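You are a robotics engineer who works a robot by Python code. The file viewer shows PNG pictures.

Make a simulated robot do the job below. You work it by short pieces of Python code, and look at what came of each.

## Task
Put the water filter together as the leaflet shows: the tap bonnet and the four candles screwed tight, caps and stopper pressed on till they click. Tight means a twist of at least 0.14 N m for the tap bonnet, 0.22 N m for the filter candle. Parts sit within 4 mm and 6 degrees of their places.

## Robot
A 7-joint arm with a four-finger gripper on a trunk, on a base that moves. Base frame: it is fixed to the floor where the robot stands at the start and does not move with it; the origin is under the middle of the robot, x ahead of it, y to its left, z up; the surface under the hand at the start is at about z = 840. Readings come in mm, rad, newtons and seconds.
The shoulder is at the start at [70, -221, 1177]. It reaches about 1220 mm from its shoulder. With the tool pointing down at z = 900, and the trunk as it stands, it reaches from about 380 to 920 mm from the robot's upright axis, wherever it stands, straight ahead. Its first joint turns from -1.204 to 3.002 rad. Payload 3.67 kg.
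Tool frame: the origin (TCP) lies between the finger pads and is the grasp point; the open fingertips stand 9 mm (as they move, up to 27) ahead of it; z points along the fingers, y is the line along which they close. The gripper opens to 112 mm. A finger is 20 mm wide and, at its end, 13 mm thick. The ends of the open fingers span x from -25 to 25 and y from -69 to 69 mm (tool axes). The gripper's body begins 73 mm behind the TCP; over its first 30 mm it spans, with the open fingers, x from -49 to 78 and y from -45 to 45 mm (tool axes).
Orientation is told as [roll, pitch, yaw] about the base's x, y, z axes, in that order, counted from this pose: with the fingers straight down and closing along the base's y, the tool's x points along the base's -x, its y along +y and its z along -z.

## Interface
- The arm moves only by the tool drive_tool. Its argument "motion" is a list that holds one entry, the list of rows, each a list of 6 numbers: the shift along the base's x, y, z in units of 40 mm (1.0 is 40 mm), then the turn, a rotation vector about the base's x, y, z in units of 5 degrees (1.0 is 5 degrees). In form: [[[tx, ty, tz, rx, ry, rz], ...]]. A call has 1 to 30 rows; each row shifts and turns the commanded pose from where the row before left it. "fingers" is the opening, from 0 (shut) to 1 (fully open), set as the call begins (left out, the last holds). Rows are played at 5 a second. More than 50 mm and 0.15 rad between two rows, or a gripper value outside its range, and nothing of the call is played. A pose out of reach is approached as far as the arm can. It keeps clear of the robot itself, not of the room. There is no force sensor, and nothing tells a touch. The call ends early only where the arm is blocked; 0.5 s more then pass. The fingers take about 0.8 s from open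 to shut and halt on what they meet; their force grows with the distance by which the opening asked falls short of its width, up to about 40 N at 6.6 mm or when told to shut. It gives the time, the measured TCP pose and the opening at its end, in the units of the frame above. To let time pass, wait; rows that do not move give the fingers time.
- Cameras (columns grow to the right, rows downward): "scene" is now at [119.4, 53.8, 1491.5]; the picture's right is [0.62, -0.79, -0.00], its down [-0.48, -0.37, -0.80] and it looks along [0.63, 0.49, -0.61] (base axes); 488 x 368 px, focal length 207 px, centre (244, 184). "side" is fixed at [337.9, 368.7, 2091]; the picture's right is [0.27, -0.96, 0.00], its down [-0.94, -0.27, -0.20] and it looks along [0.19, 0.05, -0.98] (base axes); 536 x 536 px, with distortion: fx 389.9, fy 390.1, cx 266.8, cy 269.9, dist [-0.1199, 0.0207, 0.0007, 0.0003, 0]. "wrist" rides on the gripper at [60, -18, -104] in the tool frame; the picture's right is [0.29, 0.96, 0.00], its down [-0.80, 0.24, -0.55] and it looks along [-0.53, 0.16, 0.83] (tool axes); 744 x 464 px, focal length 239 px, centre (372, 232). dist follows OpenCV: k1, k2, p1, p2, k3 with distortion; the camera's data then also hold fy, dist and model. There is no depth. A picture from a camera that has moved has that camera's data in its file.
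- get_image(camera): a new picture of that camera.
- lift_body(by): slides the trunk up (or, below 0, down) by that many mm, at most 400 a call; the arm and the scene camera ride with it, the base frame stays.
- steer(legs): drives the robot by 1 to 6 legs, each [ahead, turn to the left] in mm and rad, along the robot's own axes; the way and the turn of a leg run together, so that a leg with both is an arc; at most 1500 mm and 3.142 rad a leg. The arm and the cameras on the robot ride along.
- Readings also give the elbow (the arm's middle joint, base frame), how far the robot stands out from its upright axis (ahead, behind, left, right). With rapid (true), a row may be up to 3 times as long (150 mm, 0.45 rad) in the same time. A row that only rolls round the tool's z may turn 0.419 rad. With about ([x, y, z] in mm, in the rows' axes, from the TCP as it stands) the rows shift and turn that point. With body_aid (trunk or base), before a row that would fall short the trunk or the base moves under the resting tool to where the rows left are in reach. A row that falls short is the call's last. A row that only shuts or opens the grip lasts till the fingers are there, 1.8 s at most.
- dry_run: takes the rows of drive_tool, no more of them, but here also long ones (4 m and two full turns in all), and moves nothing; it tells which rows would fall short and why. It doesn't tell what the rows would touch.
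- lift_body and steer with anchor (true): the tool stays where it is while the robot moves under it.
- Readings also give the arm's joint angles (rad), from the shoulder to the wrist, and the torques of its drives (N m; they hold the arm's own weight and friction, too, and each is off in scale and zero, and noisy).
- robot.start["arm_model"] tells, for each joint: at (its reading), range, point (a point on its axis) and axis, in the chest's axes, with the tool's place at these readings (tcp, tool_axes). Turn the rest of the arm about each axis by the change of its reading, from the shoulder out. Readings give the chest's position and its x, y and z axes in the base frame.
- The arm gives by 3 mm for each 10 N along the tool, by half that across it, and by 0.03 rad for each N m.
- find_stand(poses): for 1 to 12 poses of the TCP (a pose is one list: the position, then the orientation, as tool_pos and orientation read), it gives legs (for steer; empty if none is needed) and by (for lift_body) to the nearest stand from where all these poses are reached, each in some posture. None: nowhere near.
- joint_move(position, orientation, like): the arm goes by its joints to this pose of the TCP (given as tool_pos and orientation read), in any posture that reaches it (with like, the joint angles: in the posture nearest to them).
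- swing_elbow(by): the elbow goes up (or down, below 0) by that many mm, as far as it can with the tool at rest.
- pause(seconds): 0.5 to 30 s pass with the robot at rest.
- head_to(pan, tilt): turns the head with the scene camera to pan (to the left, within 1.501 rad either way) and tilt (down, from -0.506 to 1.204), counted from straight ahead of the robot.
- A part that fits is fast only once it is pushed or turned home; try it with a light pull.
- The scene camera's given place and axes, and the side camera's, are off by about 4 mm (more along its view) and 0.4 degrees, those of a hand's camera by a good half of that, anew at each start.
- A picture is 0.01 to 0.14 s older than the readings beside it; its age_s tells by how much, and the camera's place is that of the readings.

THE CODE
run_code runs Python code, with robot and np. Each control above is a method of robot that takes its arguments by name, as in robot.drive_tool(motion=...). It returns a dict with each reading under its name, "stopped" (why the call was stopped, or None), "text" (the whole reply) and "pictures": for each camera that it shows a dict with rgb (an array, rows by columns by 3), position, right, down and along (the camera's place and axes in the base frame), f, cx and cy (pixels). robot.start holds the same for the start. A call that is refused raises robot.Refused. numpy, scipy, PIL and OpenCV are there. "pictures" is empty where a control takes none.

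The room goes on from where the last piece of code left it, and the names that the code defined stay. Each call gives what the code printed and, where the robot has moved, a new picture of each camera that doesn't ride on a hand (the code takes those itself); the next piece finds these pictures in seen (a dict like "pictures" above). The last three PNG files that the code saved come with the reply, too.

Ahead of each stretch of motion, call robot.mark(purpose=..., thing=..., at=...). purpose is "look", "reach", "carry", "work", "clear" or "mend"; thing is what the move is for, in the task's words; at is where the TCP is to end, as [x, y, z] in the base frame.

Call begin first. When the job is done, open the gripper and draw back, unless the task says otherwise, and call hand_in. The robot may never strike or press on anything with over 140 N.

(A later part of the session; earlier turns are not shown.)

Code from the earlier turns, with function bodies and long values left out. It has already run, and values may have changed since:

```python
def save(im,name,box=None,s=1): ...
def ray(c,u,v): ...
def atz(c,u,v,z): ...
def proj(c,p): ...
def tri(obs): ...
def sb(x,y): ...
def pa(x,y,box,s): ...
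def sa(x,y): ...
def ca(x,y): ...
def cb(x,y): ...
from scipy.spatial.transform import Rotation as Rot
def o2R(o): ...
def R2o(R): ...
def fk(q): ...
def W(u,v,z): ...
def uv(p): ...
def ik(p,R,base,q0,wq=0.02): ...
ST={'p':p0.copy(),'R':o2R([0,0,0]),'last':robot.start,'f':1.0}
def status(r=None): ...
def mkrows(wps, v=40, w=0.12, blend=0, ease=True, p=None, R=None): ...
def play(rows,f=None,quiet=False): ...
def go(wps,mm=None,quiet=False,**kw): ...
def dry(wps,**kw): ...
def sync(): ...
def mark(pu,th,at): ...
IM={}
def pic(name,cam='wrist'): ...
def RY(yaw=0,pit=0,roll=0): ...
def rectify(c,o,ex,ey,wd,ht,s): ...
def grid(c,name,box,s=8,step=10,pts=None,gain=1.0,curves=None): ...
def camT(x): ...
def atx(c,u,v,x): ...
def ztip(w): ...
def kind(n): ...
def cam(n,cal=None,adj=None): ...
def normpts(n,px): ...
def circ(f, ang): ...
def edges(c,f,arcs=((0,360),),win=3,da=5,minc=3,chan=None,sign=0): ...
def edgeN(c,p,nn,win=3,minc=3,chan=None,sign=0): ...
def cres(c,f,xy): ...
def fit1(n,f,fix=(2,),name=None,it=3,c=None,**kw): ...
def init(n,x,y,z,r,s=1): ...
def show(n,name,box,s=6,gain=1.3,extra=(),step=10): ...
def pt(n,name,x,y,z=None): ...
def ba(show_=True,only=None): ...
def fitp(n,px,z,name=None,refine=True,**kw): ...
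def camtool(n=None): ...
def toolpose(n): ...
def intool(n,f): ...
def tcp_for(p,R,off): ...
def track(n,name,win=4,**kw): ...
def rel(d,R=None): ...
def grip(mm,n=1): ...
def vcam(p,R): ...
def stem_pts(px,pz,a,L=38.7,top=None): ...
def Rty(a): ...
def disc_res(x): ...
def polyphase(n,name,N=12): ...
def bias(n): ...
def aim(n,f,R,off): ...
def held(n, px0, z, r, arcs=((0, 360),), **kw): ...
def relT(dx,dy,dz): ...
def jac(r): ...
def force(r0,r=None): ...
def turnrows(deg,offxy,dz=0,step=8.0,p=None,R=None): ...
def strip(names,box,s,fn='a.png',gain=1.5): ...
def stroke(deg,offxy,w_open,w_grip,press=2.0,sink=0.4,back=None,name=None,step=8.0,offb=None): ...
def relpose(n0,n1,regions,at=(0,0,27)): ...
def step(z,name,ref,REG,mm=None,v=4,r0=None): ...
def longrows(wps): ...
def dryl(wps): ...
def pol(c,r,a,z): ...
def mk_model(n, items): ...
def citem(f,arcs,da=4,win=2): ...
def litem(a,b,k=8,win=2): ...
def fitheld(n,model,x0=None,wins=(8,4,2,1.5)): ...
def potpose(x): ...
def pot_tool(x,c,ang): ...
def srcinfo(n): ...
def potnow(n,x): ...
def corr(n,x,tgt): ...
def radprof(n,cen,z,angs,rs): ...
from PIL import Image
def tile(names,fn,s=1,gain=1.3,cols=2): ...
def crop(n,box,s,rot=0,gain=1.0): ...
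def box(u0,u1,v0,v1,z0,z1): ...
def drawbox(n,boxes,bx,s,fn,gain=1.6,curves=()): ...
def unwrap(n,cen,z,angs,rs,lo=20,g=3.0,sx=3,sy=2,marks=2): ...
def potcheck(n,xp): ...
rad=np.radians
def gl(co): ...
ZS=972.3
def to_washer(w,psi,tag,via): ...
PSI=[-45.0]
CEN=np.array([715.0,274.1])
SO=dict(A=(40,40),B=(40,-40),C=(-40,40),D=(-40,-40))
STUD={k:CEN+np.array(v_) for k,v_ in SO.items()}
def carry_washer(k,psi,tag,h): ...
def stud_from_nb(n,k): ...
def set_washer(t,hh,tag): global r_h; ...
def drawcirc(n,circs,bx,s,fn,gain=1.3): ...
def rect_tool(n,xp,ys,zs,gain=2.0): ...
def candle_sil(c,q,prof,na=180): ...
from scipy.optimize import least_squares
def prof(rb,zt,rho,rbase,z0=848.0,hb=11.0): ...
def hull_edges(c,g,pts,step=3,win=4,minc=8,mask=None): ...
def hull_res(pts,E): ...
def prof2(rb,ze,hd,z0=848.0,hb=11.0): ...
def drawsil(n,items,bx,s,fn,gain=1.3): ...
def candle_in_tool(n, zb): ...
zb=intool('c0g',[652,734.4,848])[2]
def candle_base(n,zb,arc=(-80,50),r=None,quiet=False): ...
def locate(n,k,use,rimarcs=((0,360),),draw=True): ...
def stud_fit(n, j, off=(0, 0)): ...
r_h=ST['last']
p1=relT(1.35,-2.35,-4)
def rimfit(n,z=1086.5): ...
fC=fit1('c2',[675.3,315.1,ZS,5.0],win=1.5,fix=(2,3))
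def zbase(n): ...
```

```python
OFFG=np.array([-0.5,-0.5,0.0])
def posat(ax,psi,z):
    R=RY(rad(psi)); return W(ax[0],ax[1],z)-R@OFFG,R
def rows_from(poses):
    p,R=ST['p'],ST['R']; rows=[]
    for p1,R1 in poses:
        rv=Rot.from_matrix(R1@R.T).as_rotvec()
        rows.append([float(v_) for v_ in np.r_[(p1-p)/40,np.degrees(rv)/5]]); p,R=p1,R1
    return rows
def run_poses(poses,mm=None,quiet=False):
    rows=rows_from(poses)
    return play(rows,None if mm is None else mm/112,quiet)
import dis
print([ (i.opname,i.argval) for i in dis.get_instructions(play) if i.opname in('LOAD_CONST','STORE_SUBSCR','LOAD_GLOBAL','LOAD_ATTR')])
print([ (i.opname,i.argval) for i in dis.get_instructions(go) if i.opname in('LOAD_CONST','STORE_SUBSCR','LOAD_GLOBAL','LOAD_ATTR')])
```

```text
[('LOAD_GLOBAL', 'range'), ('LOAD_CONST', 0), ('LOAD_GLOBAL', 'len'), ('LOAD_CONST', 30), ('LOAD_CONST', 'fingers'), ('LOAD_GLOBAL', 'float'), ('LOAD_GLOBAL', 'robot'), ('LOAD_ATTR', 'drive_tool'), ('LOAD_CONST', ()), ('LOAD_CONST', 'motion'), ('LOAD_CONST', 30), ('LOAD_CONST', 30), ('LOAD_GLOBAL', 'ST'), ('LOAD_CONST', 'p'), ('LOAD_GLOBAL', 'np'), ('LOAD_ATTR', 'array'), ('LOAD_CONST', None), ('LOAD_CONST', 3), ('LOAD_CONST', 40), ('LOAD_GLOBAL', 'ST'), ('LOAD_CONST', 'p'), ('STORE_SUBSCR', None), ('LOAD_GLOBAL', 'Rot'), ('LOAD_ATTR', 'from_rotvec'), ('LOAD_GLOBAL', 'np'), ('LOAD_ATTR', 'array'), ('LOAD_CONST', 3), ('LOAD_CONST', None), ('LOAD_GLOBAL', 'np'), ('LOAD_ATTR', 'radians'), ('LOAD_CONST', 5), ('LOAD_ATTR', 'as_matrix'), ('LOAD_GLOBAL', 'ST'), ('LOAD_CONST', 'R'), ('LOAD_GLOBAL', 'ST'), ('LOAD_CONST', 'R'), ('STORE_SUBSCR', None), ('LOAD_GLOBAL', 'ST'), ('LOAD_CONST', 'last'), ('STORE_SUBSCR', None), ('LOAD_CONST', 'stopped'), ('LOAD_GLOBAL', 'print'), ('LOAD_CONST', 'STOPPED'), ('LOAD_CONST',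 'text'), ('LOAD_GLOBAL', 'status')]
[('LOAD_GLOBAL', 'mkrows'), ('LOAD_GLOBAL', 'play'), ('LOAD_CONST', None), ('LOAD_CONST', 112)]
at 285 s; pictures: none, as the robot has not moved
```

```python
PITCH=2.0
def turn(psi1,ax,z0=None,step=8.4,mm=None,quiet=False):
    y0=PSI[0]; n=max(1,int(np.ceil(abs(psi1-y0)/step))); z0=ST['p'][2] if z0 is None else z0
    poses=[posat(ax,y0+(psi1-y0)*i/n,z0+PITCH*(psi1-y0)*i/n/360) for i in range(1,n+1)]
    run_poses(poses,mm,quiet); PSI[0]=psi1
def check(n,k):
    pic(n); F=force(r_h); r=ST['last']
    rim=fit1(n,[*CEN,1086.5,103.3],win=3,fix=(2,))
    pT,RT=toolpose(n); g=uv(pT+RT@np.array([-0.8,-0.8,15.0]))
    w=r['opening']/2+13
    cl=min(rim[3]-np.hypot(*(uv(pT+RT@np.array([-0.8+a,-0.8+b,15.0]))[:2]-rim[:2])) for a in(-25,25) for b in(-w,w))
    print('F',F,'tq7',round(r['joint torques'][6],2),'grip-stud',(g[:2]-rim[:2]-SO[k]).round(1),'z',round(uv(pT)[2],1),'gap',round(cl,1))
AXD=np.array([672.3,235.0])
mark('work','filter candle',ST['p'])
turn(167,AXD)
check('c5','D')
grid(IM['c5'],'a.png',(130,0,620,330),s=3,step=50,gain=1.6)
```

```text
t 286.8 uvz [ 676.2  235.  1077.2] cmd [ 672.7  234.4 1073.8] o [ 0.    -0.006 -3.074] dR [-0.     0.006 -0.002] open 47.9 stopped None
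  q [1.85, 1.115, 1.234, 2.234, -1.522, -1.431, -1.696] tq [29.81, -7.07, 14.84, -3.84, -0.24, -0.02, -0.15] chest z 1306.1
c5 None [ 717.83  274.05 1086.5   104.78] n 19 / 23 rms 0.41
F [-2.5  1.4  4.9] tq7 -0.15 grip-stud [-2.8  1.5] z 1077.0 gap 2.6
at 287 s; pictures: scene, side, a.png
```

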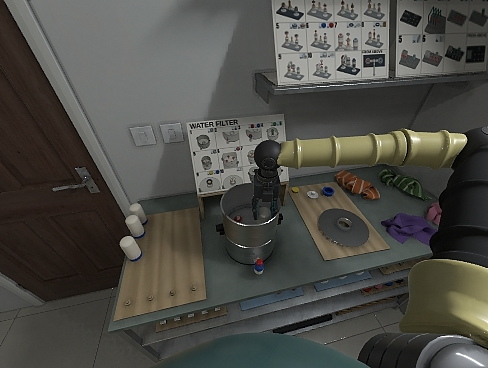

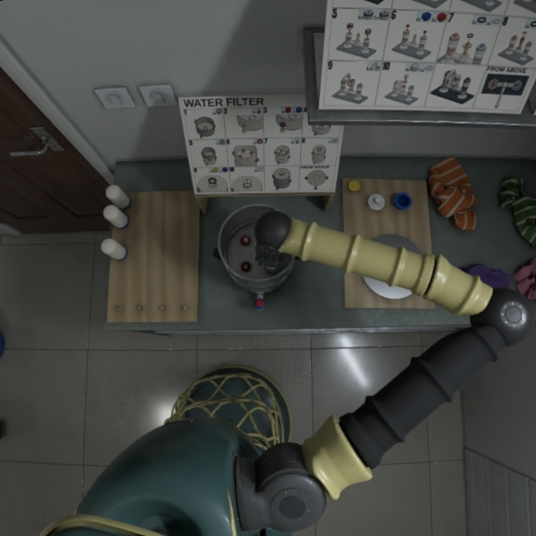

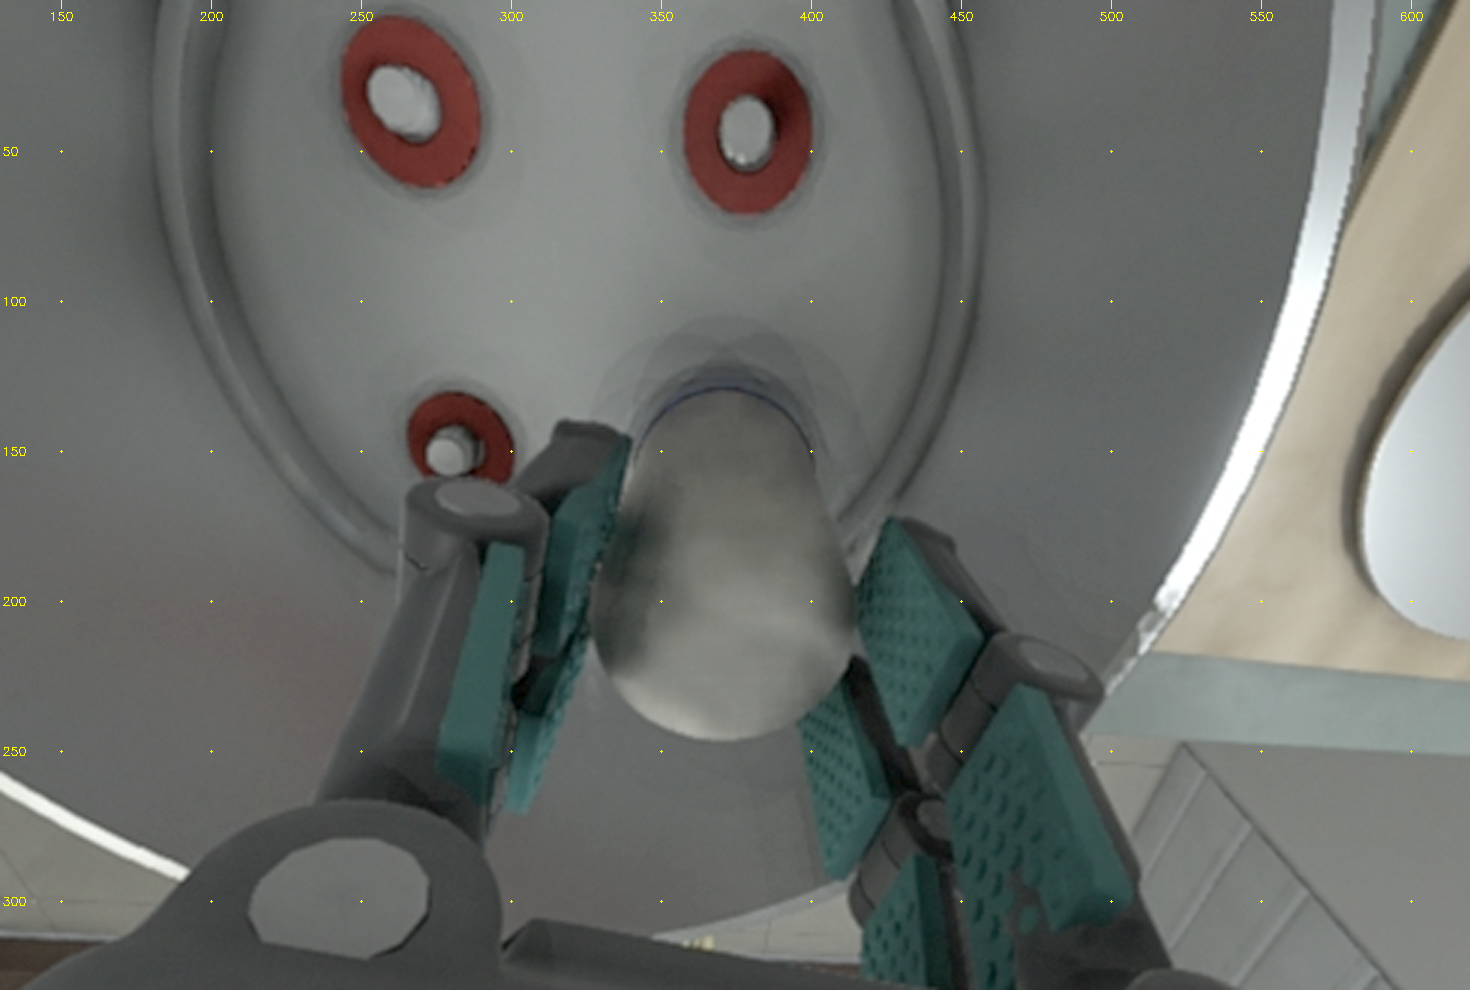

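```python
def check(n,k,take=True):
    if take: pic(n)
    F=force(r_h); r=ST['last']
    rim=fit1(n,[*CEN,1086.5,103.3],win=4,fix=(2,3),sign=1)
    pT,RT=toolpose(n); g=uv(pT+RT@np.array([-0.8,-0.8,15.0]))
    w=r['opening']/2+13
    cl=min(rim[3]-np.hypot(*(uv(pT+RT@np.array([-0.8+a,-0.8+b,15.0]))[:2]-rim[:2])) for a in(-25,25) for b in(-w,w))
    print('F',F,'tq7',round(r['joint torques'][6],2),'grip-stud',(g[:2]-rim[:2]-SO[k]).round(1),'z',round(uv(pT)[2],1),'gap',round(cl,1))
    return rim
rim=check('c5','D',False)
show('c5','b.png',(100,0,640,340),s=2.5,gain=1.6,extra=[rim],step=20)
turn(-50,AXD)
rim=check('c6','D')
show('c6','a.png',(0,0,744,400),s=2,gain=1.6,extra=[rim],step=50)
```

```text
c5 None [ 716.25  275.36 1086.5   103.3 ] n 22 / 25 rms 0.44
F [-2.5  1.4  4.9] tq7 -0.15 grip-stud [-1.2  0.2] z 1077.0 gap 1.4
t 292.5 uvz [ 675.1  235.9 1076.2] cmd [ 672.4  235.7 1072.6] o [ 0.    -0.005 -0.584] dR [-0.003 -0.004 -0.008] open 47.9 stopped None
  q [1.873, 1.11, 1.201, 2.241, -1.532, -1.414, 2.107] tq [32.38, -10.15, 16.72, -2.52, -0.11, 0.24, -0.02] chest z 1306.9
c6 None [ 715.99  273.97 1086.5   103.3 ] n 21 / 31 rms 0.44
F [-1.8 -1.1  0.9] tq7 -0.02 grip-stud [-1.1  0.3] z 1076.0 gap 4.9
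at 292 s; pictures: scene, side, b.png, a.png
```

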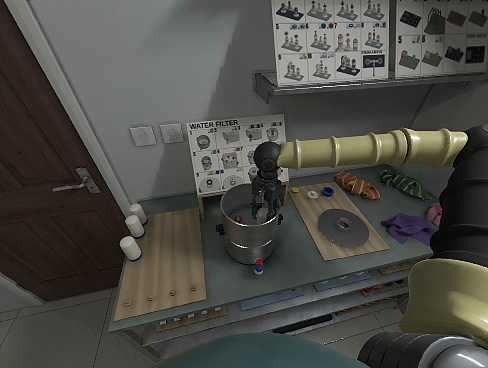

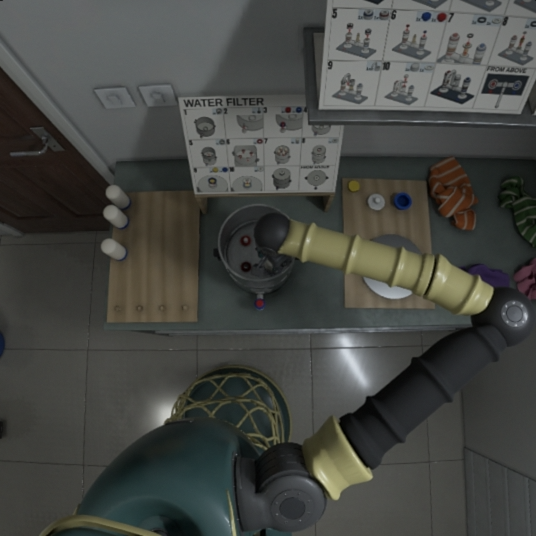

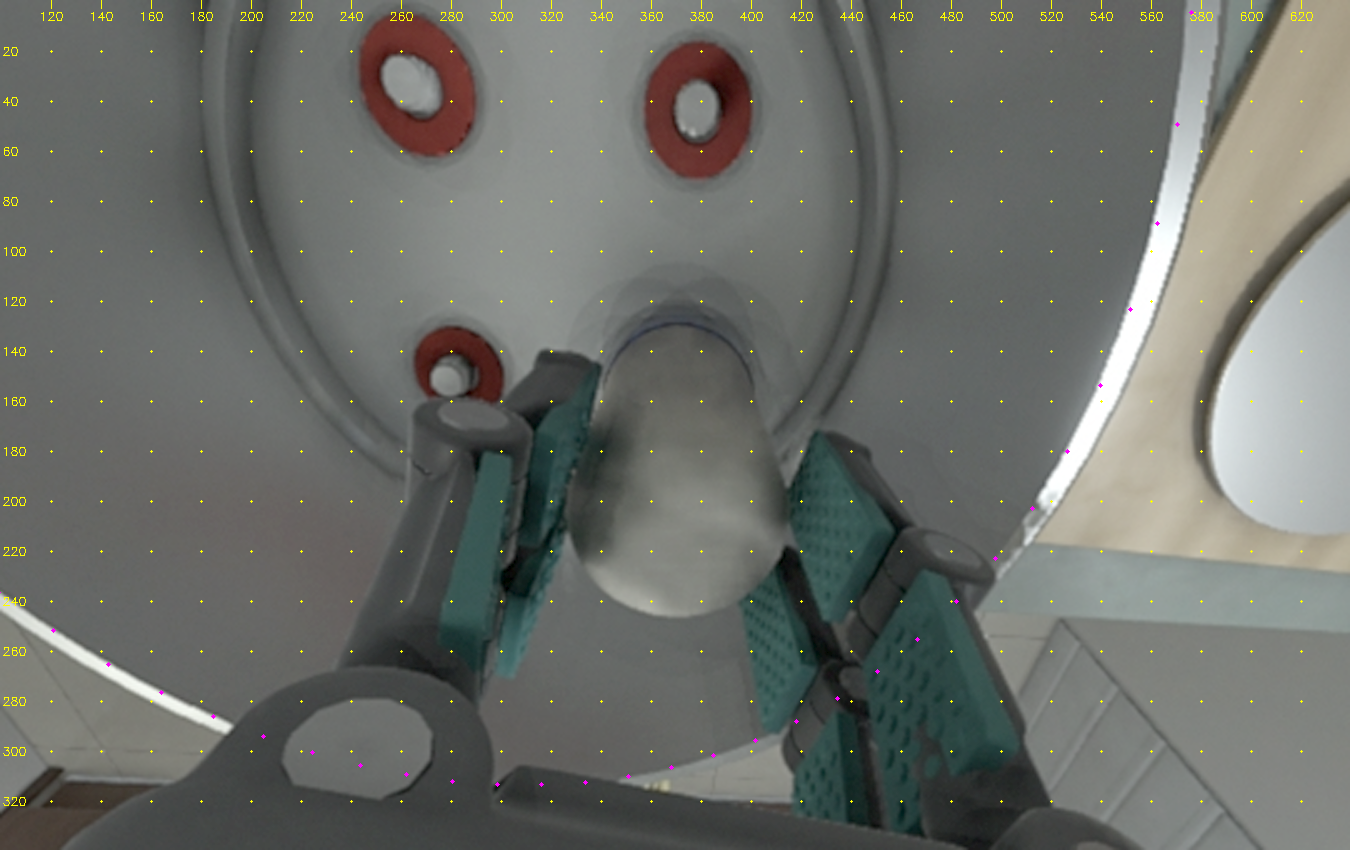

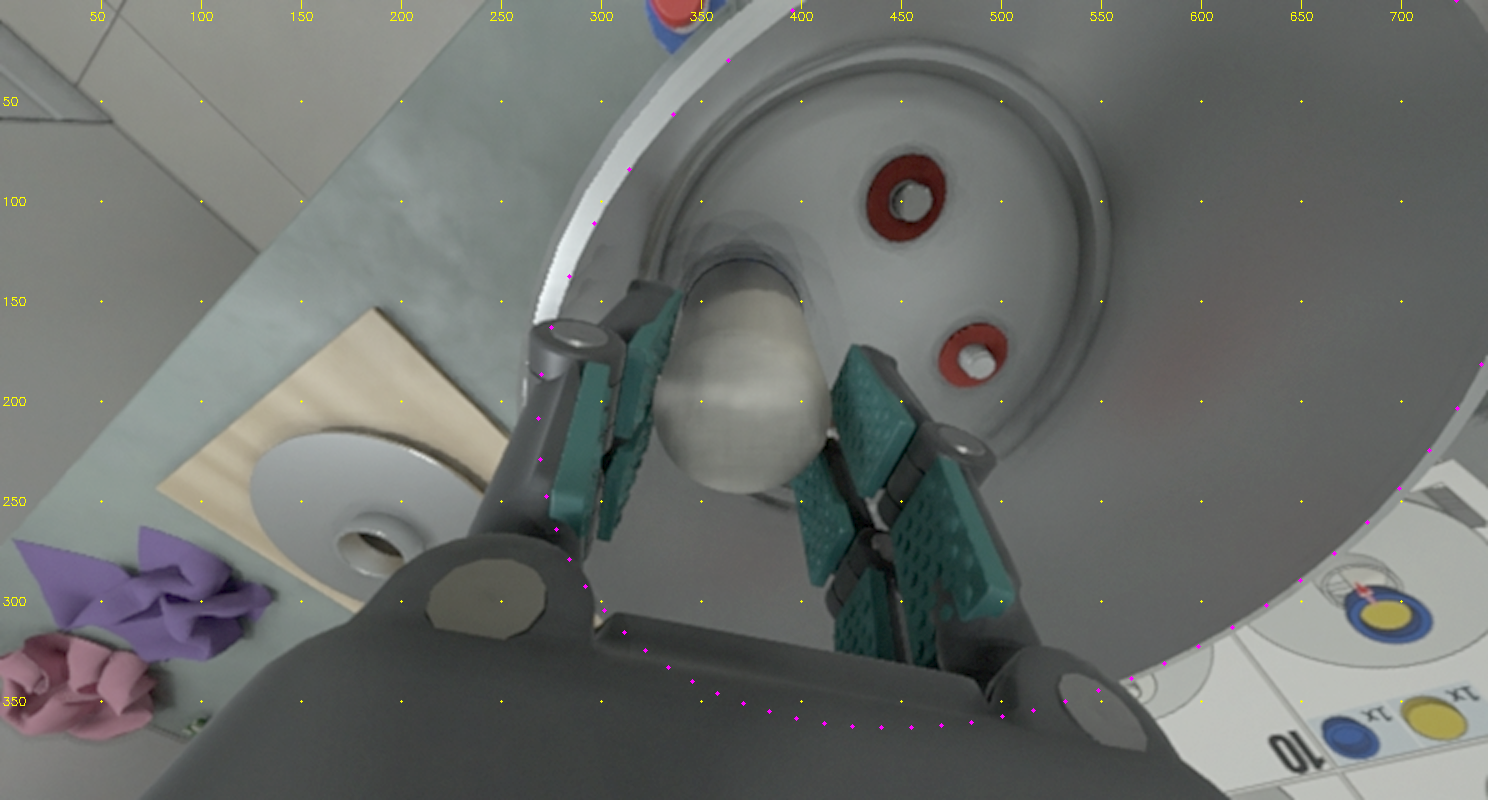

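```python
ZG=1073.0
def regrip(ax,psi1,tag,w_open=55):
    y0=PSI[0]; p0=ST['p'].copy(); R0_=ST['R']
    grip_rows=[[0.]*6]
    play(grip_rows,w_open/112,True)
    zt=1119.0
    poses=[(np.array([p0[0],p0[1],p0[2]+(zt-p0[2])*s]),R0_) for s in (0.35,0.8,1.0)]
    pt_=poses[-1][0]
    d=psi1-y0; n=int(np.ceil((d-24)/23.5))
    angs=[y0+12]+[y0+12+(d-24)*i/n for i in range(1,n+1)]+[psi1]
    poses+=[(pt_,RY(rad(a))) for a in angs]
    pe,Re=posat(ax,psi1,ZG)
    poses+=[(np.array([pe[0],pe[1],zt+(ZG-zt)*s]),Re) for s in (0.25,0.6,0.87,1.0)]
    run_poses(poses,quiet=True); PSI[0]=psi1
    pic(tag+'o')
    play(grip_rows,0.0,True)
    pic(tag+'g')
r_h=ST['last']
regrip(AXD,232,'c7')
r_h=ST['last']
check('c7g','D',False); status()
strip(['c6','c7o','c7g'],(300,100,450,290),3.5,gain=1.6) if False else None
T_=Image.new('RGB',(1500,950)); T_.paste(crop('c7o',(300,100,450,290),5,0,1.6),(0,0)); T_.paste(crop('c7g',(300,100,450,290),5,0,1.6),(750,0)); T_.save('a.png')
```

```text
c7g None [ 715.81  275.11 1086.5   103.3 ] n 28 / 29 rms 0.32
F [0. 0. 0.] tq7 0.08 grip-stud [-0.7 -0.1] z 1074.8 gap 10.4
t 298.5 uvz [ 676.1  235.7 1076. ] cmd [ 673.   235.1 1073. ] o [-0.002 -0.003 -1.944] dR [-0.002  0.003 -0.007] open 48.4 stopped None
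  q [1.778, 1.122, 1.309, 2.234, -1.541, -1.461, -2.824] tq [33.13, -5.25, 16.77, -1.69, -0.27, -0.15, 0.08] chest z 1306.8
at 299 s; pictures: scene, side, a.png
```

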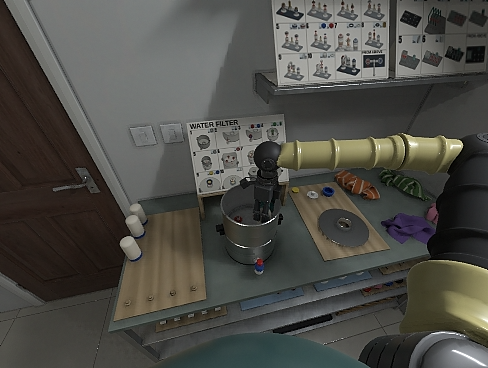

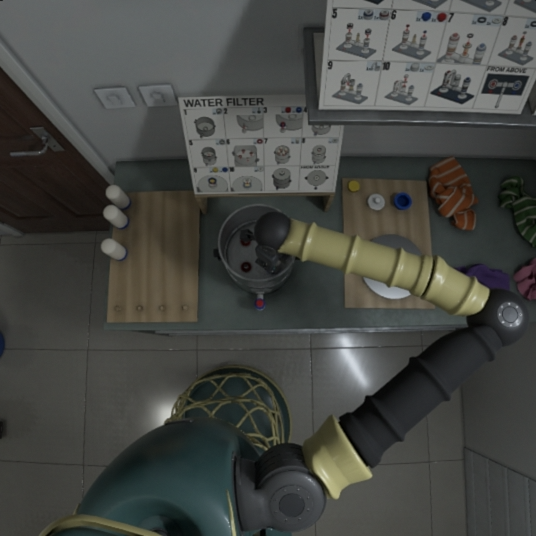

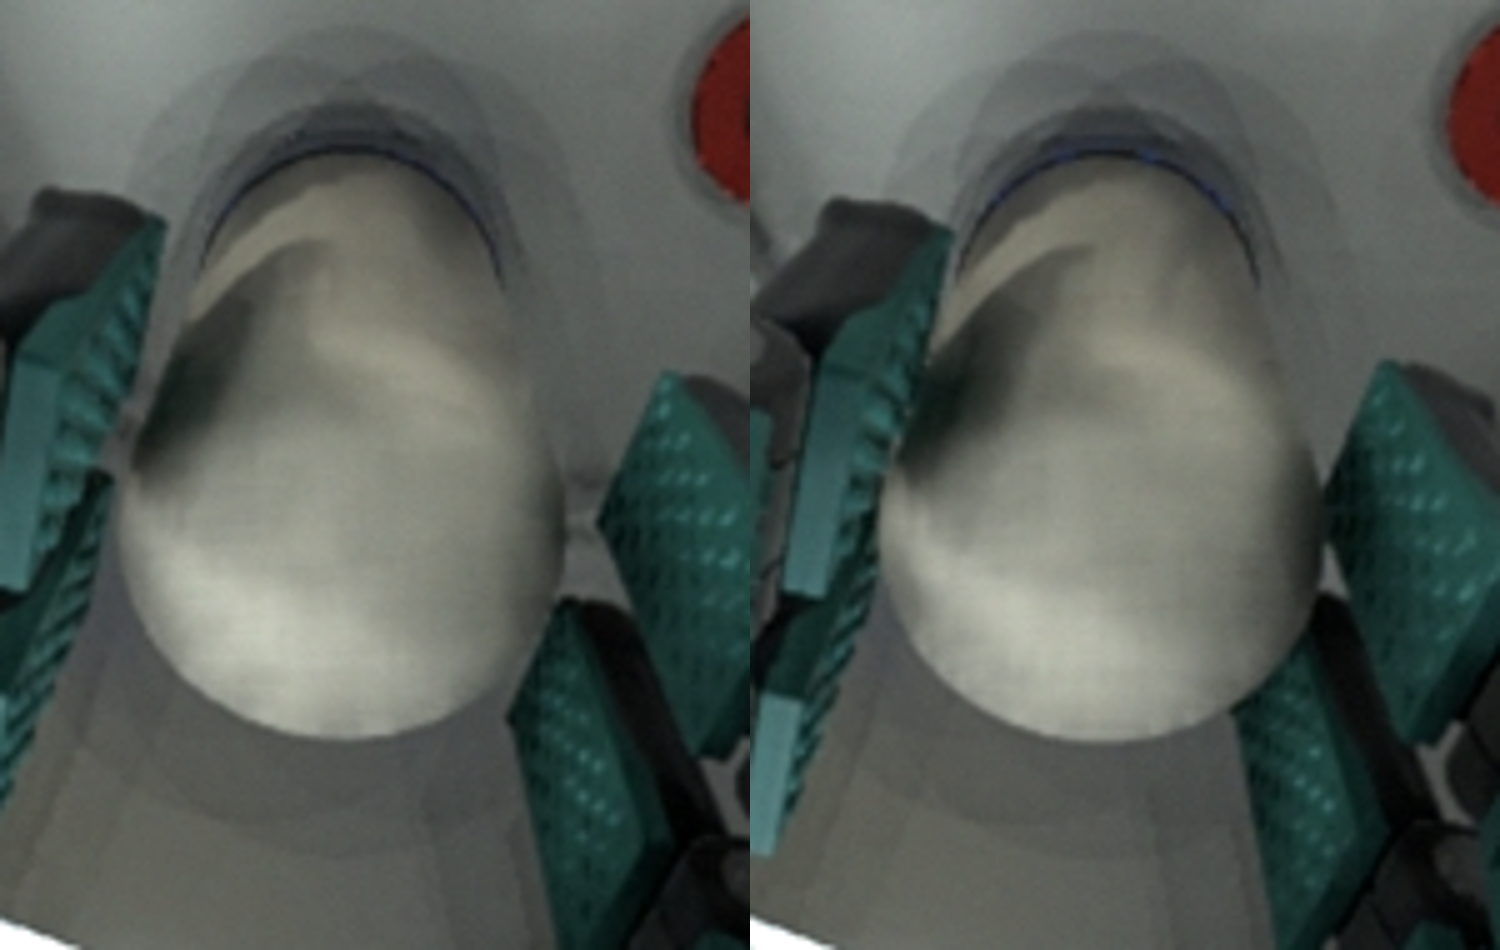

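```python
def dome(n):
    # far outline of the dome -> depth of the candle in the hand (candle taken as centred)
    c=camtool(); g=IM[n]['rgb'].astype(float)
    def sil(x):
        pts=[]
        for a in np.linspace(0,np.pi/2*0.98,10):
            t=np.linspace(0,2*np.pi,120,endpoint=False); r=24.8*np.cos(a)
            pts.append(np.c_[x[0]+r*np.cos(t),x[1]+r*np.sin(t),np.full(120,x[2]-95.5-14.5*np.sin(a))])
        return np.array(proj(c,np.vstack(pts)))
    x=np.array([-0.8,-0.8,111.9])
    for it in range(2):
        E=hull_edges(c,g,sil(x),step=2,win=4-it*2,minc=3,mask=lambda q:q[1]>236 and 345<q[0]<392)
        z=least_squares(lambda z:hull_res(sil([-0.8,-0.8,z[0]]),E),[x[2]],loss='soft_l1',f_scale=0.2).x[0]; x[2]=z
    pT,RT=toolpose(n); return round(z,2), round(uv(pT)[2]-z,2)
for n in ('c0g','c1','c4','c5','c6','c7g'): print(n,dome(n))
WCL=46.2
PITCH=1.6
turn(-50,AXD,mm=WCL)
check('c8','D'); print(dome('c8'))
show('c8','a.png',(200,0,600,320),s=3,gain=1.6,step=50)
```

```text
c0g (np.float64(111.45), np.float64(848.44))
c1 (np.float64(111.33), np.float64(981.14))
c4 (np.float64(111.32), np.float64(965.84))
c5 (np.float64(111.31), np.float64(965.68))
c6 (np.float64(111.41), np.float64(964.55))
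c7g (np.float64(109.69), np.float64(965.11))
t 306.0 uvz [ 674.2  236.7 1075.4] cmd [ 672.4  235.7 1071.7] o [ 0.001  0.003 -0.579] dR [ 0.002  0.002 -0.003] open 48.4 stopped None
  q [1.812, 1.121, 1.274, 2.238, -1.536, -1.443, 2.098] tq [35.57, -5.42, 18.81, -3.35, -0.52, -0.26, -0.19] chest z 1306.0
c8 None [ 714.52  275.34 1086.5   103.3 ] n 6 / 9 rms 0.23
F [-1.6  0.9 -4.4] tq7 -0.19 grip-stud [0.8 0.1] z 1074.2 gap 5.5
(np.float64(110.73), np.float64(963.45))
at 306 s; pictures: scene, side, a.png
```

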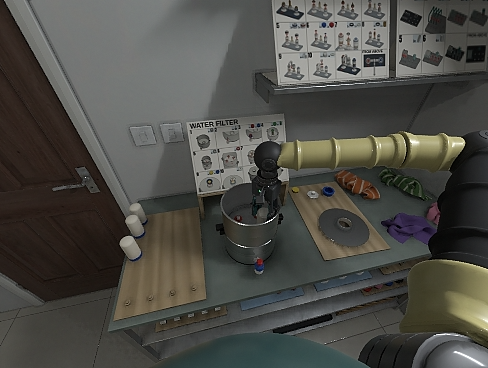

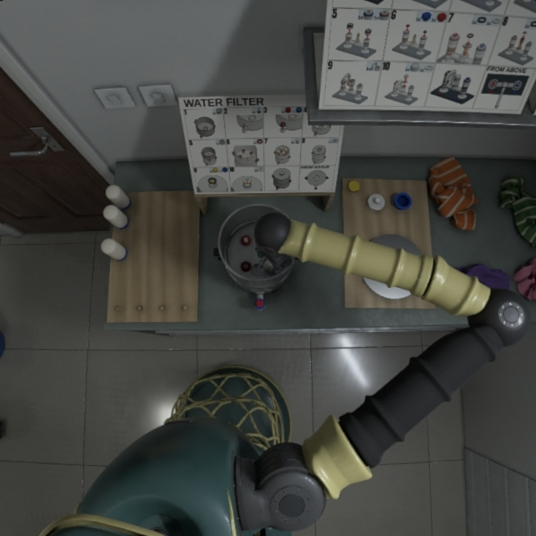

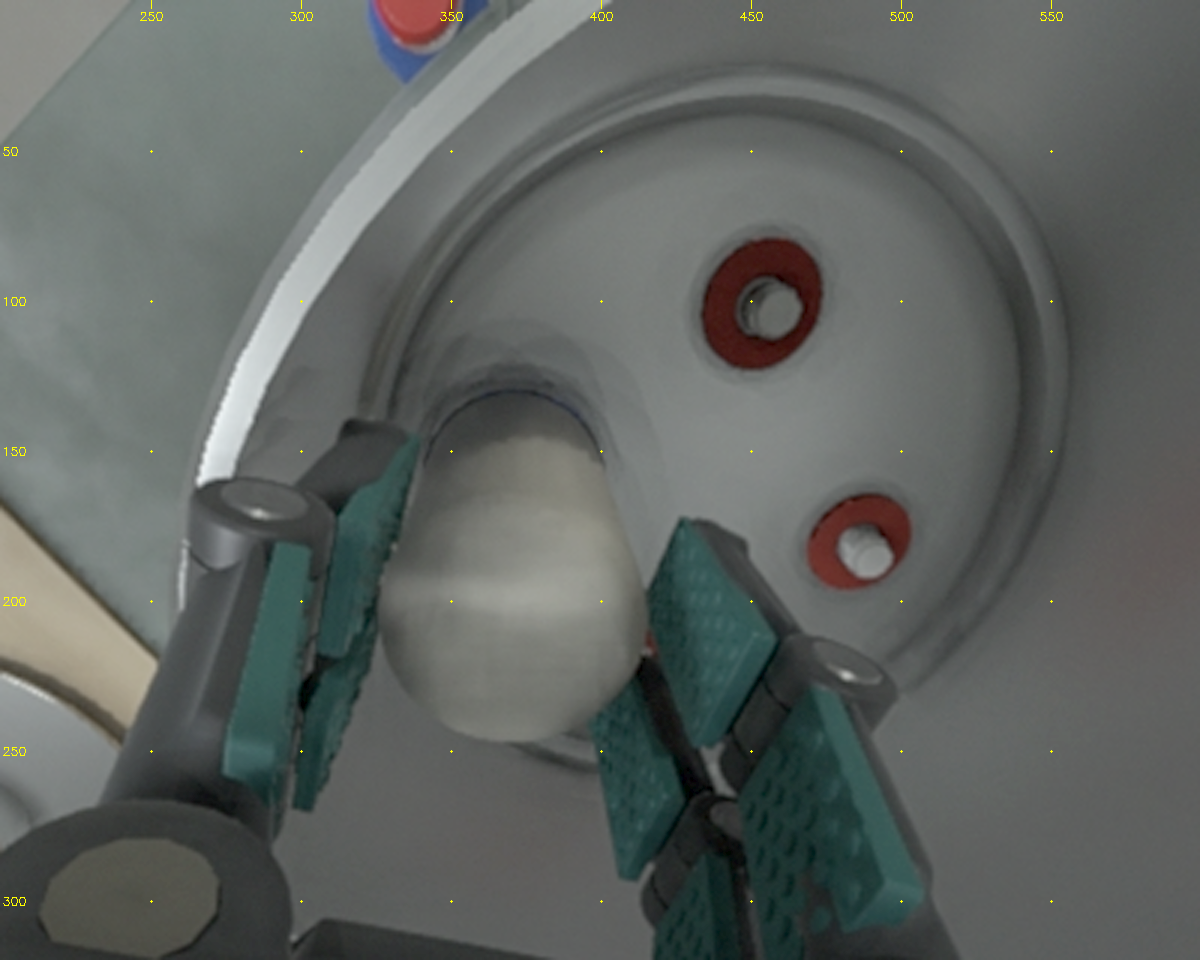

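```python
def potstate(n,js):
    r_=[]
    for j in js:
        f=fit1(n,[*STUD[j],958.7,15.9],win=6,fix=(2,)); g=fit1(n,[*f[:2],ZS,5.2],win=2.0)
        r_.append(g)
    d1=r_[0][:2]-r_[1][:2]; d0=STUD[js[0]]-STUD[js[1]]
    print('pot angle',np.degrees(np.arctan2(d0[0]*d1[1]-d0[1]*d1[0],d0@d1)).round(2))
potstate('c6','AC'); potstate('c8','AC')
pic('s8','scene'); pic('d8','side')
T_=Image.new('RGB',(1600,1500))
T_.paste(crop('c6',(200,0,600,250),2,0,1.6),(0,0)); T_.paste(crop('c8',(200,0,600,250),2,0,1.6),(800,0))
T_.paste(crop('su13',(205,175,295,280),8,0,1.6),(0,520)); T_.paste(crop('s8',(205,175,295,280),8,0,1.6),(800,520)); T_.crop((0,0,1600,1360)).save('a.png')
```

```text
c6 None [754.05 314.85 958.7   16.25] n 64 / 69 rms 0.32
c6 None [754.1  313.89 972.3    5.4 ] n 56 / 67 rms 0.35
c6 None [674.41 314.44 958.7   15.99] n 72 / 72 rms 0.19
c6 None [673.87 314.01 972.3    6.25] n 68 / 71 rms 0.36
pot angle -0.09
c8 None [755.23 315.54 958.7   16.15] n 59 / 69 rms 0.28
c8 None [755.85 314.56 972.3    5.36] n 56 / 65 rms 0.28
c8 None [675.58 315.87 958.7   16.04] n 72 / 72 rms 0.27
c8 None [676.28 316.23 972.3    5.3 ] n 63 / 71 rms 0.28
pot angle -1.2
at 306 s; pictures: a.png
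```

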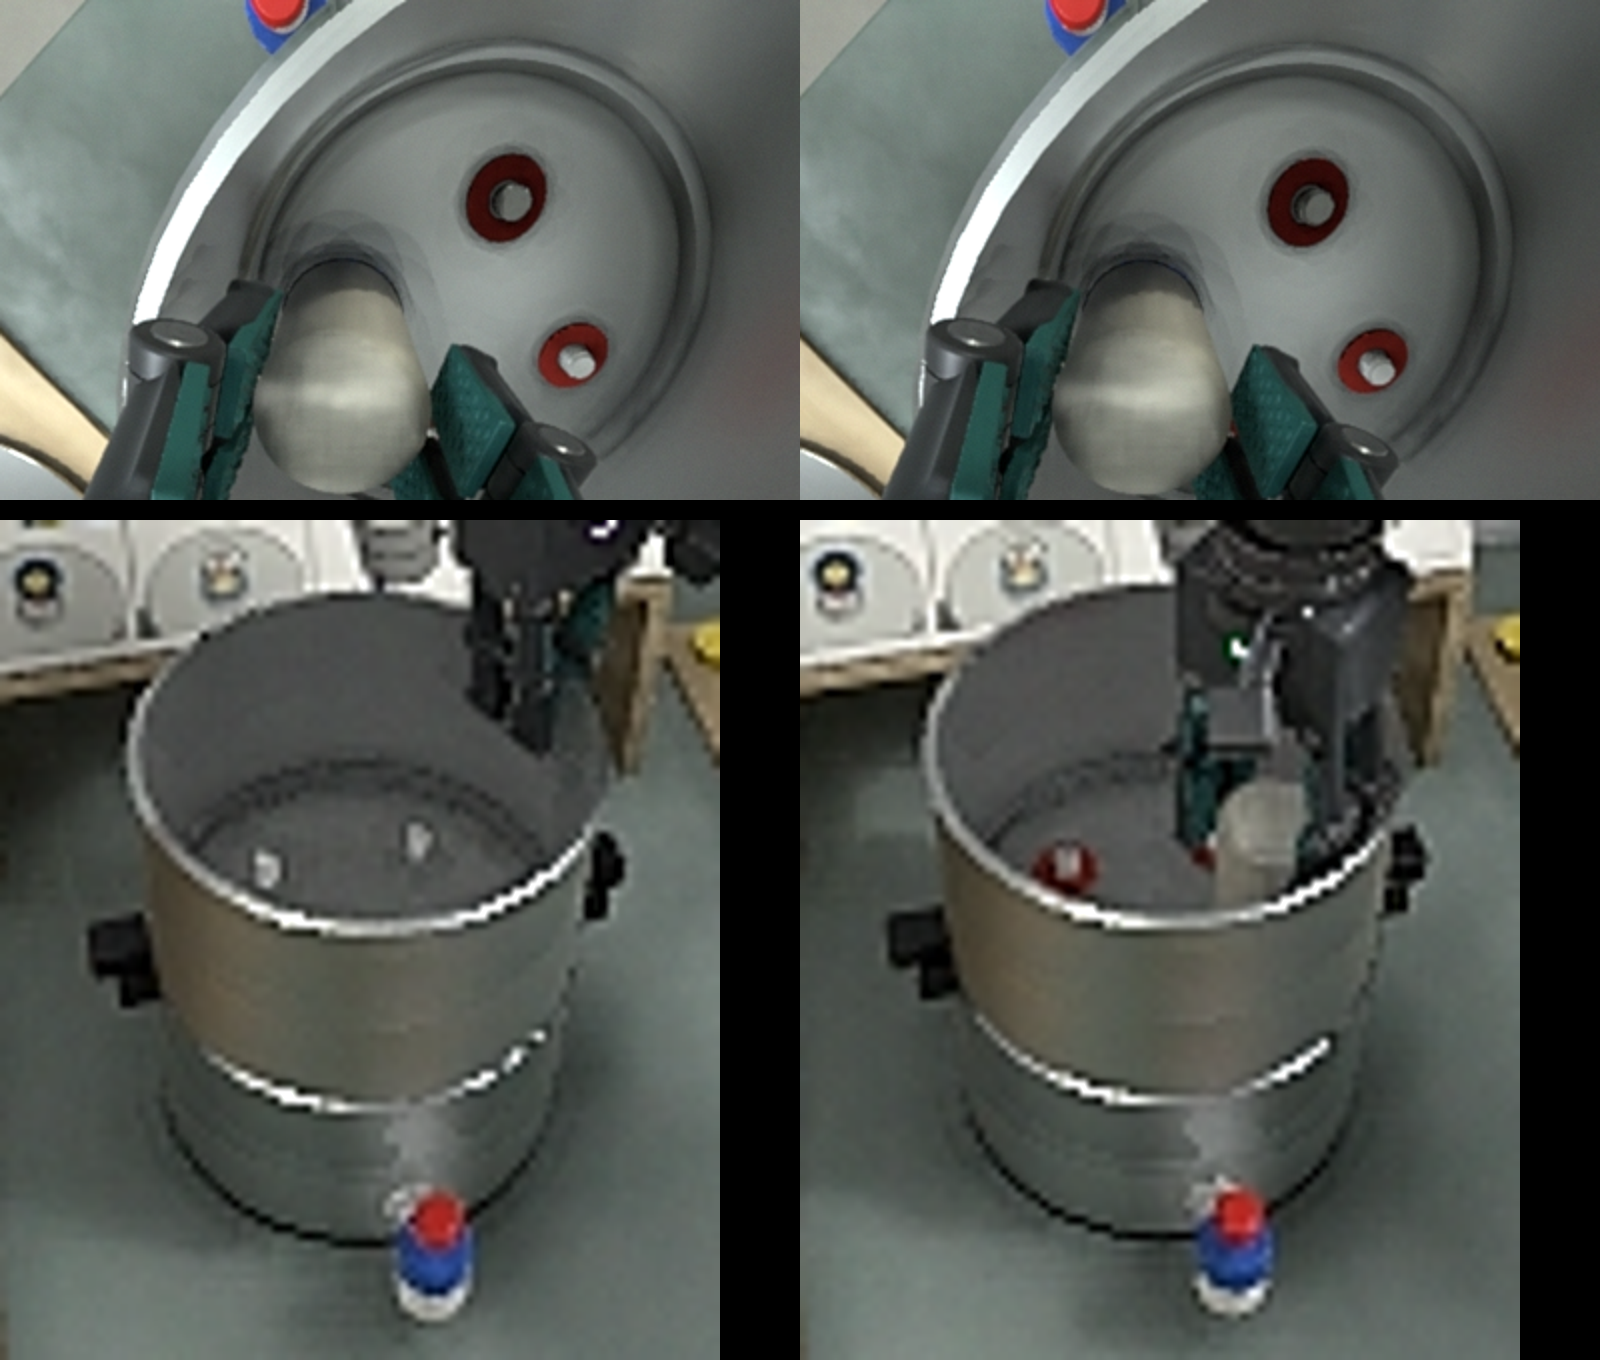

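```python
def regrip(ax,psi1,tag,w_open=55,w=None):
    y0=PSI[0]; p0=ST['p'].copy(); R0_=ST['R']
    play([[0.]*6],w_open/112,True)
    zt=1119.0
    poses=[(np.array([p0[0],p0[1],p0[2]+(zt-p0[2])*s]),R0_) for s in (0.35,0.8,1.0)]
    pt_=poses[-1][0]
    d=psi1-y0; n=int(np.ceil((d-24)/23.5))
    angs=[y0+12]+[y0+12+(d-24)*i/n for i in range(1,n+1)]+[psi1]
    poses+=[(pt_,RY(rad(a))) for a in angs]
    pe,Re=posat(ax,psi1,ZG)
    poses+=[(np.array([pe[0],pe[1],zt+(ZG-zt)*s]),Re) for s in (0.25,0.6,0.87,1.0)]
    run_poses(poses,quiet=True); PSI[0]=psi1
    pic(tag+'o')
    play([[0.]*6],(WCL if w is None else w)/112,True)
    pic(tag+'g')
ZG=1072.3
regrip(AXD,232,'c9'); r_h=ST['last']; status()
check('c9g','D',False); print(dome('c9g'))
turn(-50,AXD)
check('c10','D'); print(dome('c10')); potstate('c10','AC')
show('c10','a.png',(200,0,600,320),s=2,gain=1.6,step=50)
```

```text
t 311.8 uvz [ 674.7  235.3 1077.3] cmd [ 673.   235.1 1072.3] o [-0.004 -0.002 -1.944] dR [-0.     0.004 -0.007] open 47.9 stopped None
  q [1.717, 1.129, 1.377, 2.234, -1.555, -1.487, -2.82] tq [32.96, -4.28, 15.87, -2.08, -0.47, -0.22, -0.21] chest z 1309.7
c9g None [ 715.98  275.   1086.5   103.3 ] n 29 / 30 rms 0.25
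F [0. 0. 0.] tq7 -0.21 grip-stud [-1.6 -0.1] z 1076.5 gap 9.7
(np.float64(113.74), np.float64(962.79))
t 319.3 uvz [ 675.   235.3 1076.1] cmd [ 672.4  235.7 1071. ] o [ 0.002  0.004 -0.583] dR [ 0.004  0.002 -0.007] open 47.9 stopped None
  q [1.745, 1.129, 1.353, 2.238, -1.548, -1.475, 2.101] tq [34.13, -6.32, 18.32, -3.25, -0.37, 0.8, -0.04] chest z 1304.6
c10 None [ 714.74  275.64 1086.5   103.3 ] n 17 / 26 rms 0.5
F [-2.2 -4.2 -2.7] tq7 -0.04 grip-stud [ 0.8 -1.1] z 1075.2 gap 4.8
(np.float64(113.85), np.float64(961.34))
c10 None [755.4  314.57 958.7   16.25] n 63 / 70 rms 0.28
c10 None [754.09 313.47 972.3    6.37] n 65 / 68 rms 0.41
c10 None [675.68 315.17 958.7   16.04] n 72 / 72 rms 0.22
c10 None [676.51 315.58 972.3    5.42] n 63 / 72 rms 0.23
pot angle -1.56
at 319 s; pictures: scene, side, a.png
```

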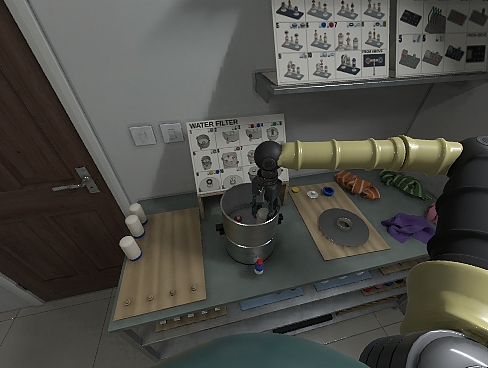

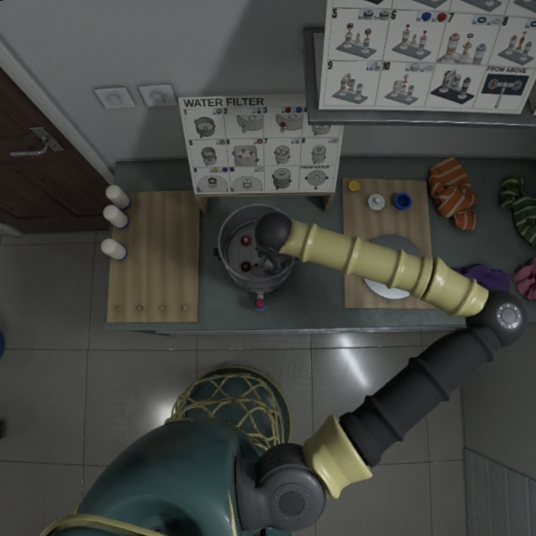

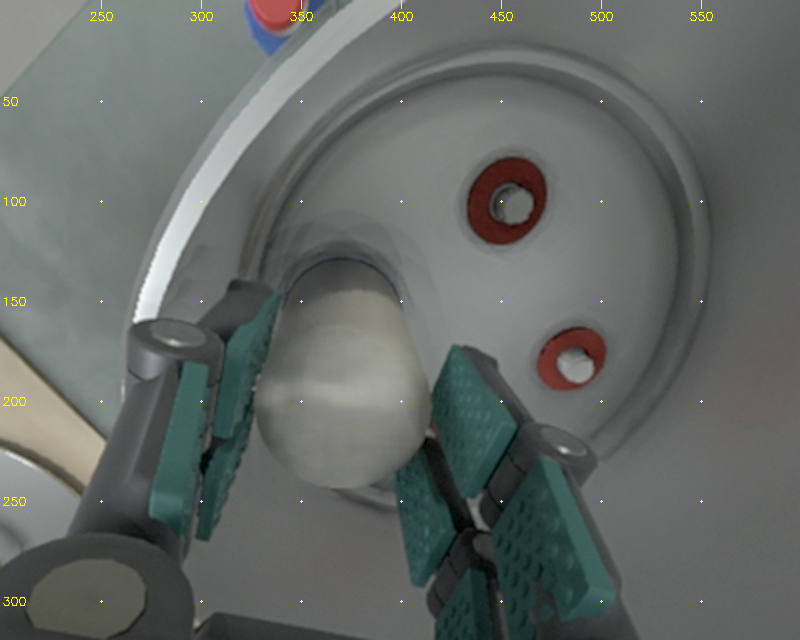

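```python
for n in ['v16','v17','c0h','c0o','c0g','c1','c2','c3','c4','c5','c6','c7o','c7g','c8','c9o','c9g','c10']:
    print(n,(uv(IM[n]['tool_pos'])-uv(IM[n]['cmd_p'])).round(1),uv(IM[n]['cmd_p'])[2].round(1),IM[n]['opening'])
print(ST['last']['text'])
```

```text
v16 [3.7 0.3 0.5] 985.3 31.8
v17 [3.2 0.5 0.9] 985.3 42.6
c0h [2.4 0.7 2. ] 996.3 42.6
c0o [ 2.  -0.7  1.4] 958.1 62.0
c0g [1.3 0.2 1.7] 958.1 47.9
c1 [ 3.8 -0.8  1.9] 1091.7 47.9
c2 [4.4 0.7 0.7] 1080.7 47.9
c3 [ 4.4 -1.3  0.4] 1076.7 47.9
c4 [ 4.4 -1.2  2.9] 1074.2 47.9
c5 [3.6 0.6 3.4] 1073.8 47.9
c6 [2.7 0.2 3.6] 1072.6 47.9
c7o [ 3.3 -1.1  2.1] 1073.0 55.3
c7g [3.1 0.7 3. ] 1073.0 48.4
c8 [1.8 1.  3.7] 1071.7 48.4
c9o [2.9 0.6 4.5] 1072.3 55.1
c9g [1.7 0.2 5. ] 1072.3 47.9
c10 [ 2.6 -0.4  5.1] 1071.0 47.9
time_s: 319.3
tool_pos: [576.7, 422.4, 1076.1]
orientation: [0.002, 0.004, -0.583]
opening: 47.9
joint angles: [1.745, 1.129, 1.353, 2.238, -1.548, -1.475, 2.101]
joint torques: [34.13, -6.32, 18.32, -3.25, -0.37, 0.8, -0.04]
elbow: [517.1, -54.5, 1342.4]
joints allow a turn about the tool's z of: [0.873, -5.061]
trunk travel left (down, up): [-751.0, 89.0]
robot x, y, heading: [-55.0, 433.2, 0.417]
stands out: [628.0, 280.0, 300.0, 761.0]
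chest position: [-53.6, 432.7, 1304.6]
chest axes: [[0.9135, 0.4069, -0.0001], [-0.4069, 0.9135, 0.0007], [0.0004, -0.0006, 1.0]]
head pan, tilt: [-0.349, 0.7]
at 319 s; pictures: none, as the robot has not moved
```

```python
def yawlag():
    r=ST['last']; Rm=o2R(r['orientation'])
    return Rot.from_matrix(Rm@ST['R'].T).as_rotvec()[2]
def finish(ax,k,tag,psi_end,chunk=33.6,thr=0.22):
    i=0
    while PSI[0]>psi_end+1:
        turn(max(psi_end,PSI[0]-chunk),ax,quiet=True)
        r=ST['last']; n=f'{tag}{i}'; pic(n); i+=1
        t7=r['joint torques'][6]; yl=yawlag()
        print(n,'psi',round(PSI[0]),'tq7',t7,'lag',round(yl,4),'open',r['opening'],'dome',dome(n),'F',force(r_h))
        if t7>thr or yl>0.007: return n
    return None
regrip(AXD,232,'c11'); r_h=ST['last']; status(); print(dome('c11g'))
n=finish(AXD,'D','c12_',-50)
print(n)
grid(IM[n or 'c12_8'],'a.png',(0,0,744,464),s=2,step=50,gain=1.5)
```

```text
t 325.1 uvz [ 675.7  235.8 1078.2] cmd [ 673.   235.1 1072.3] o [-0.003 -0.002 -1.94 ] dR [-0.001  0.004 -0.003] open 47.9 stopped None
  q [1.667, 1.133, 1.452, 2.234, -1.553, -1.524, -2.824] tq [32.78, -2.72, 16.2, -0.86, -0.59, -0.02, -0.18] chest z 1302.8
(np.float64(115.02), np.float64(962.57))
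c12_0 psi 198 tq7 -0.16 lag -0.0023 open 47.9 dome (np.float64(114.88), np.float64(961.97)) F [ 1.   1.5 -2.8]
c12_1 psi 165 tq7 -0.15 lag -0.0008 open 47.9 dome (np.float64(115.13), np.float64(962.08)) F [ 0.4  0.5 -0.7]
c12_2 psi 131 tq7 -0.11 lag -0.0076 open 47.9 dome (np.float64(115.46), np.float64(961.34)) F [ 3.3  2.  -1.5]
c12_3 psi 98 tq7 -0.14 lag -0.0041 open 47.9 dome (np.float64(115.42), np.float64(961.15)) F [ 3.9 -2.6 -7.9]
Traceback (most recent call last):
  File "code155", line 10, in finish
    print(n,'psi',round(PSI[0]),'tq7',t7,'lag',round(yl,4),'open',r['opening'],'dome',dome(n),'F',force(r_h))
                                                                                      ~~~~^^^
  File "code151", line 13, in dome
    z=least_squares(lambda z:hull_res(sil([-0.8,-0.8,z[0]]),E),[x[2]],loss='soft_l1',f_scale=0.2).x[0]; x[2]=z
      ~~~~~~~~~~~~~^^^^^^^^^^^^^^^^^^^^^^^^^^^^^^^^^^^^^^^^^^^^^^^^^^^^^^^^^^^^^^^^^^^^^^^^^^^^^^
  File "code151", line 13, in <lambda>
    z=least_squares(lambda z:hull_res(sil([-0.8,-0.8,z[0]]),E),[x[2]],loss='soft_l1',f_scale=0.2).x[0]; x[2]=z
                             ~~~~~~~~^^^^^^^^^^^^^^^^^^^^^^^^^
  File "code137", line 24, in hull_res
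    return (E@eq[:,:2].T+eq[:,2]).max(1)
            ~^~~~~~~~~~~
ValueError: matmul: Input operand 1 has a mismatch in its core dimension 0, with gufunc signature (n?,k),(k,m?)->(n?,m?) (size 2 is different from 0)
at 332 s; pictures: scene, side
```

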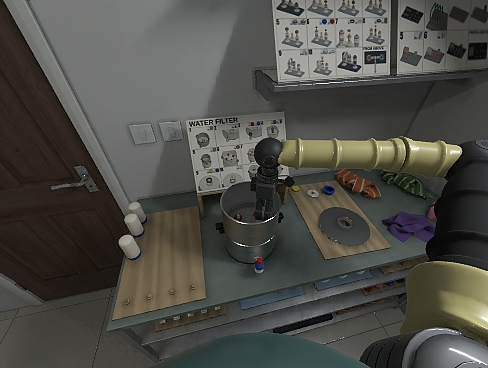

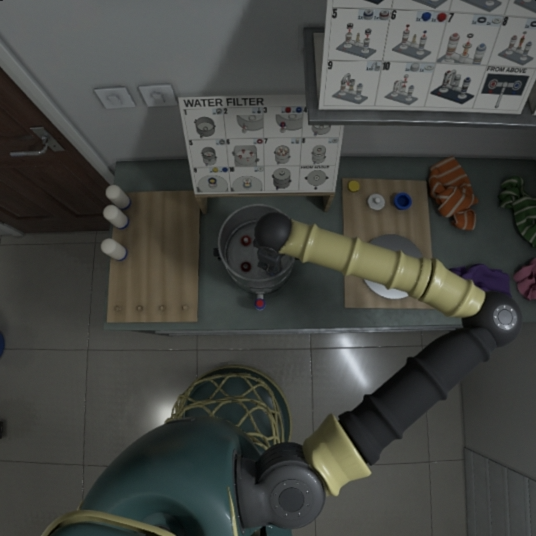

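```python
status(); print(PSI,yawlag())
_dome=dome
def dome(n):
    try: return tuple(float(v_) for v_ in _dome(n))
    except Exception: return None
tile(['c12_1','c12_2','c12_3','c12_4'],'a.png',s=1.0,gain=1.6)
```

```text
t 331.5 uvz [ 674.2  235.5 1076.7] cmd [ 671.6  234.8 1071.6] o [0.001 0.    1.41 ] dR [ 0.     0.001 -0.004] open 47.9 stopped None
  q [1.698, 1.134, 1.431, 2.241, -1.543, -1.518, 0.11] tq [32.12, -5.13, 17.96, -1.75, 0.31, 0.38, -0.28] chest z 1297.2
[64.00000000000003] -0.003716693805682547
at 332 s; pictures: a.png
```

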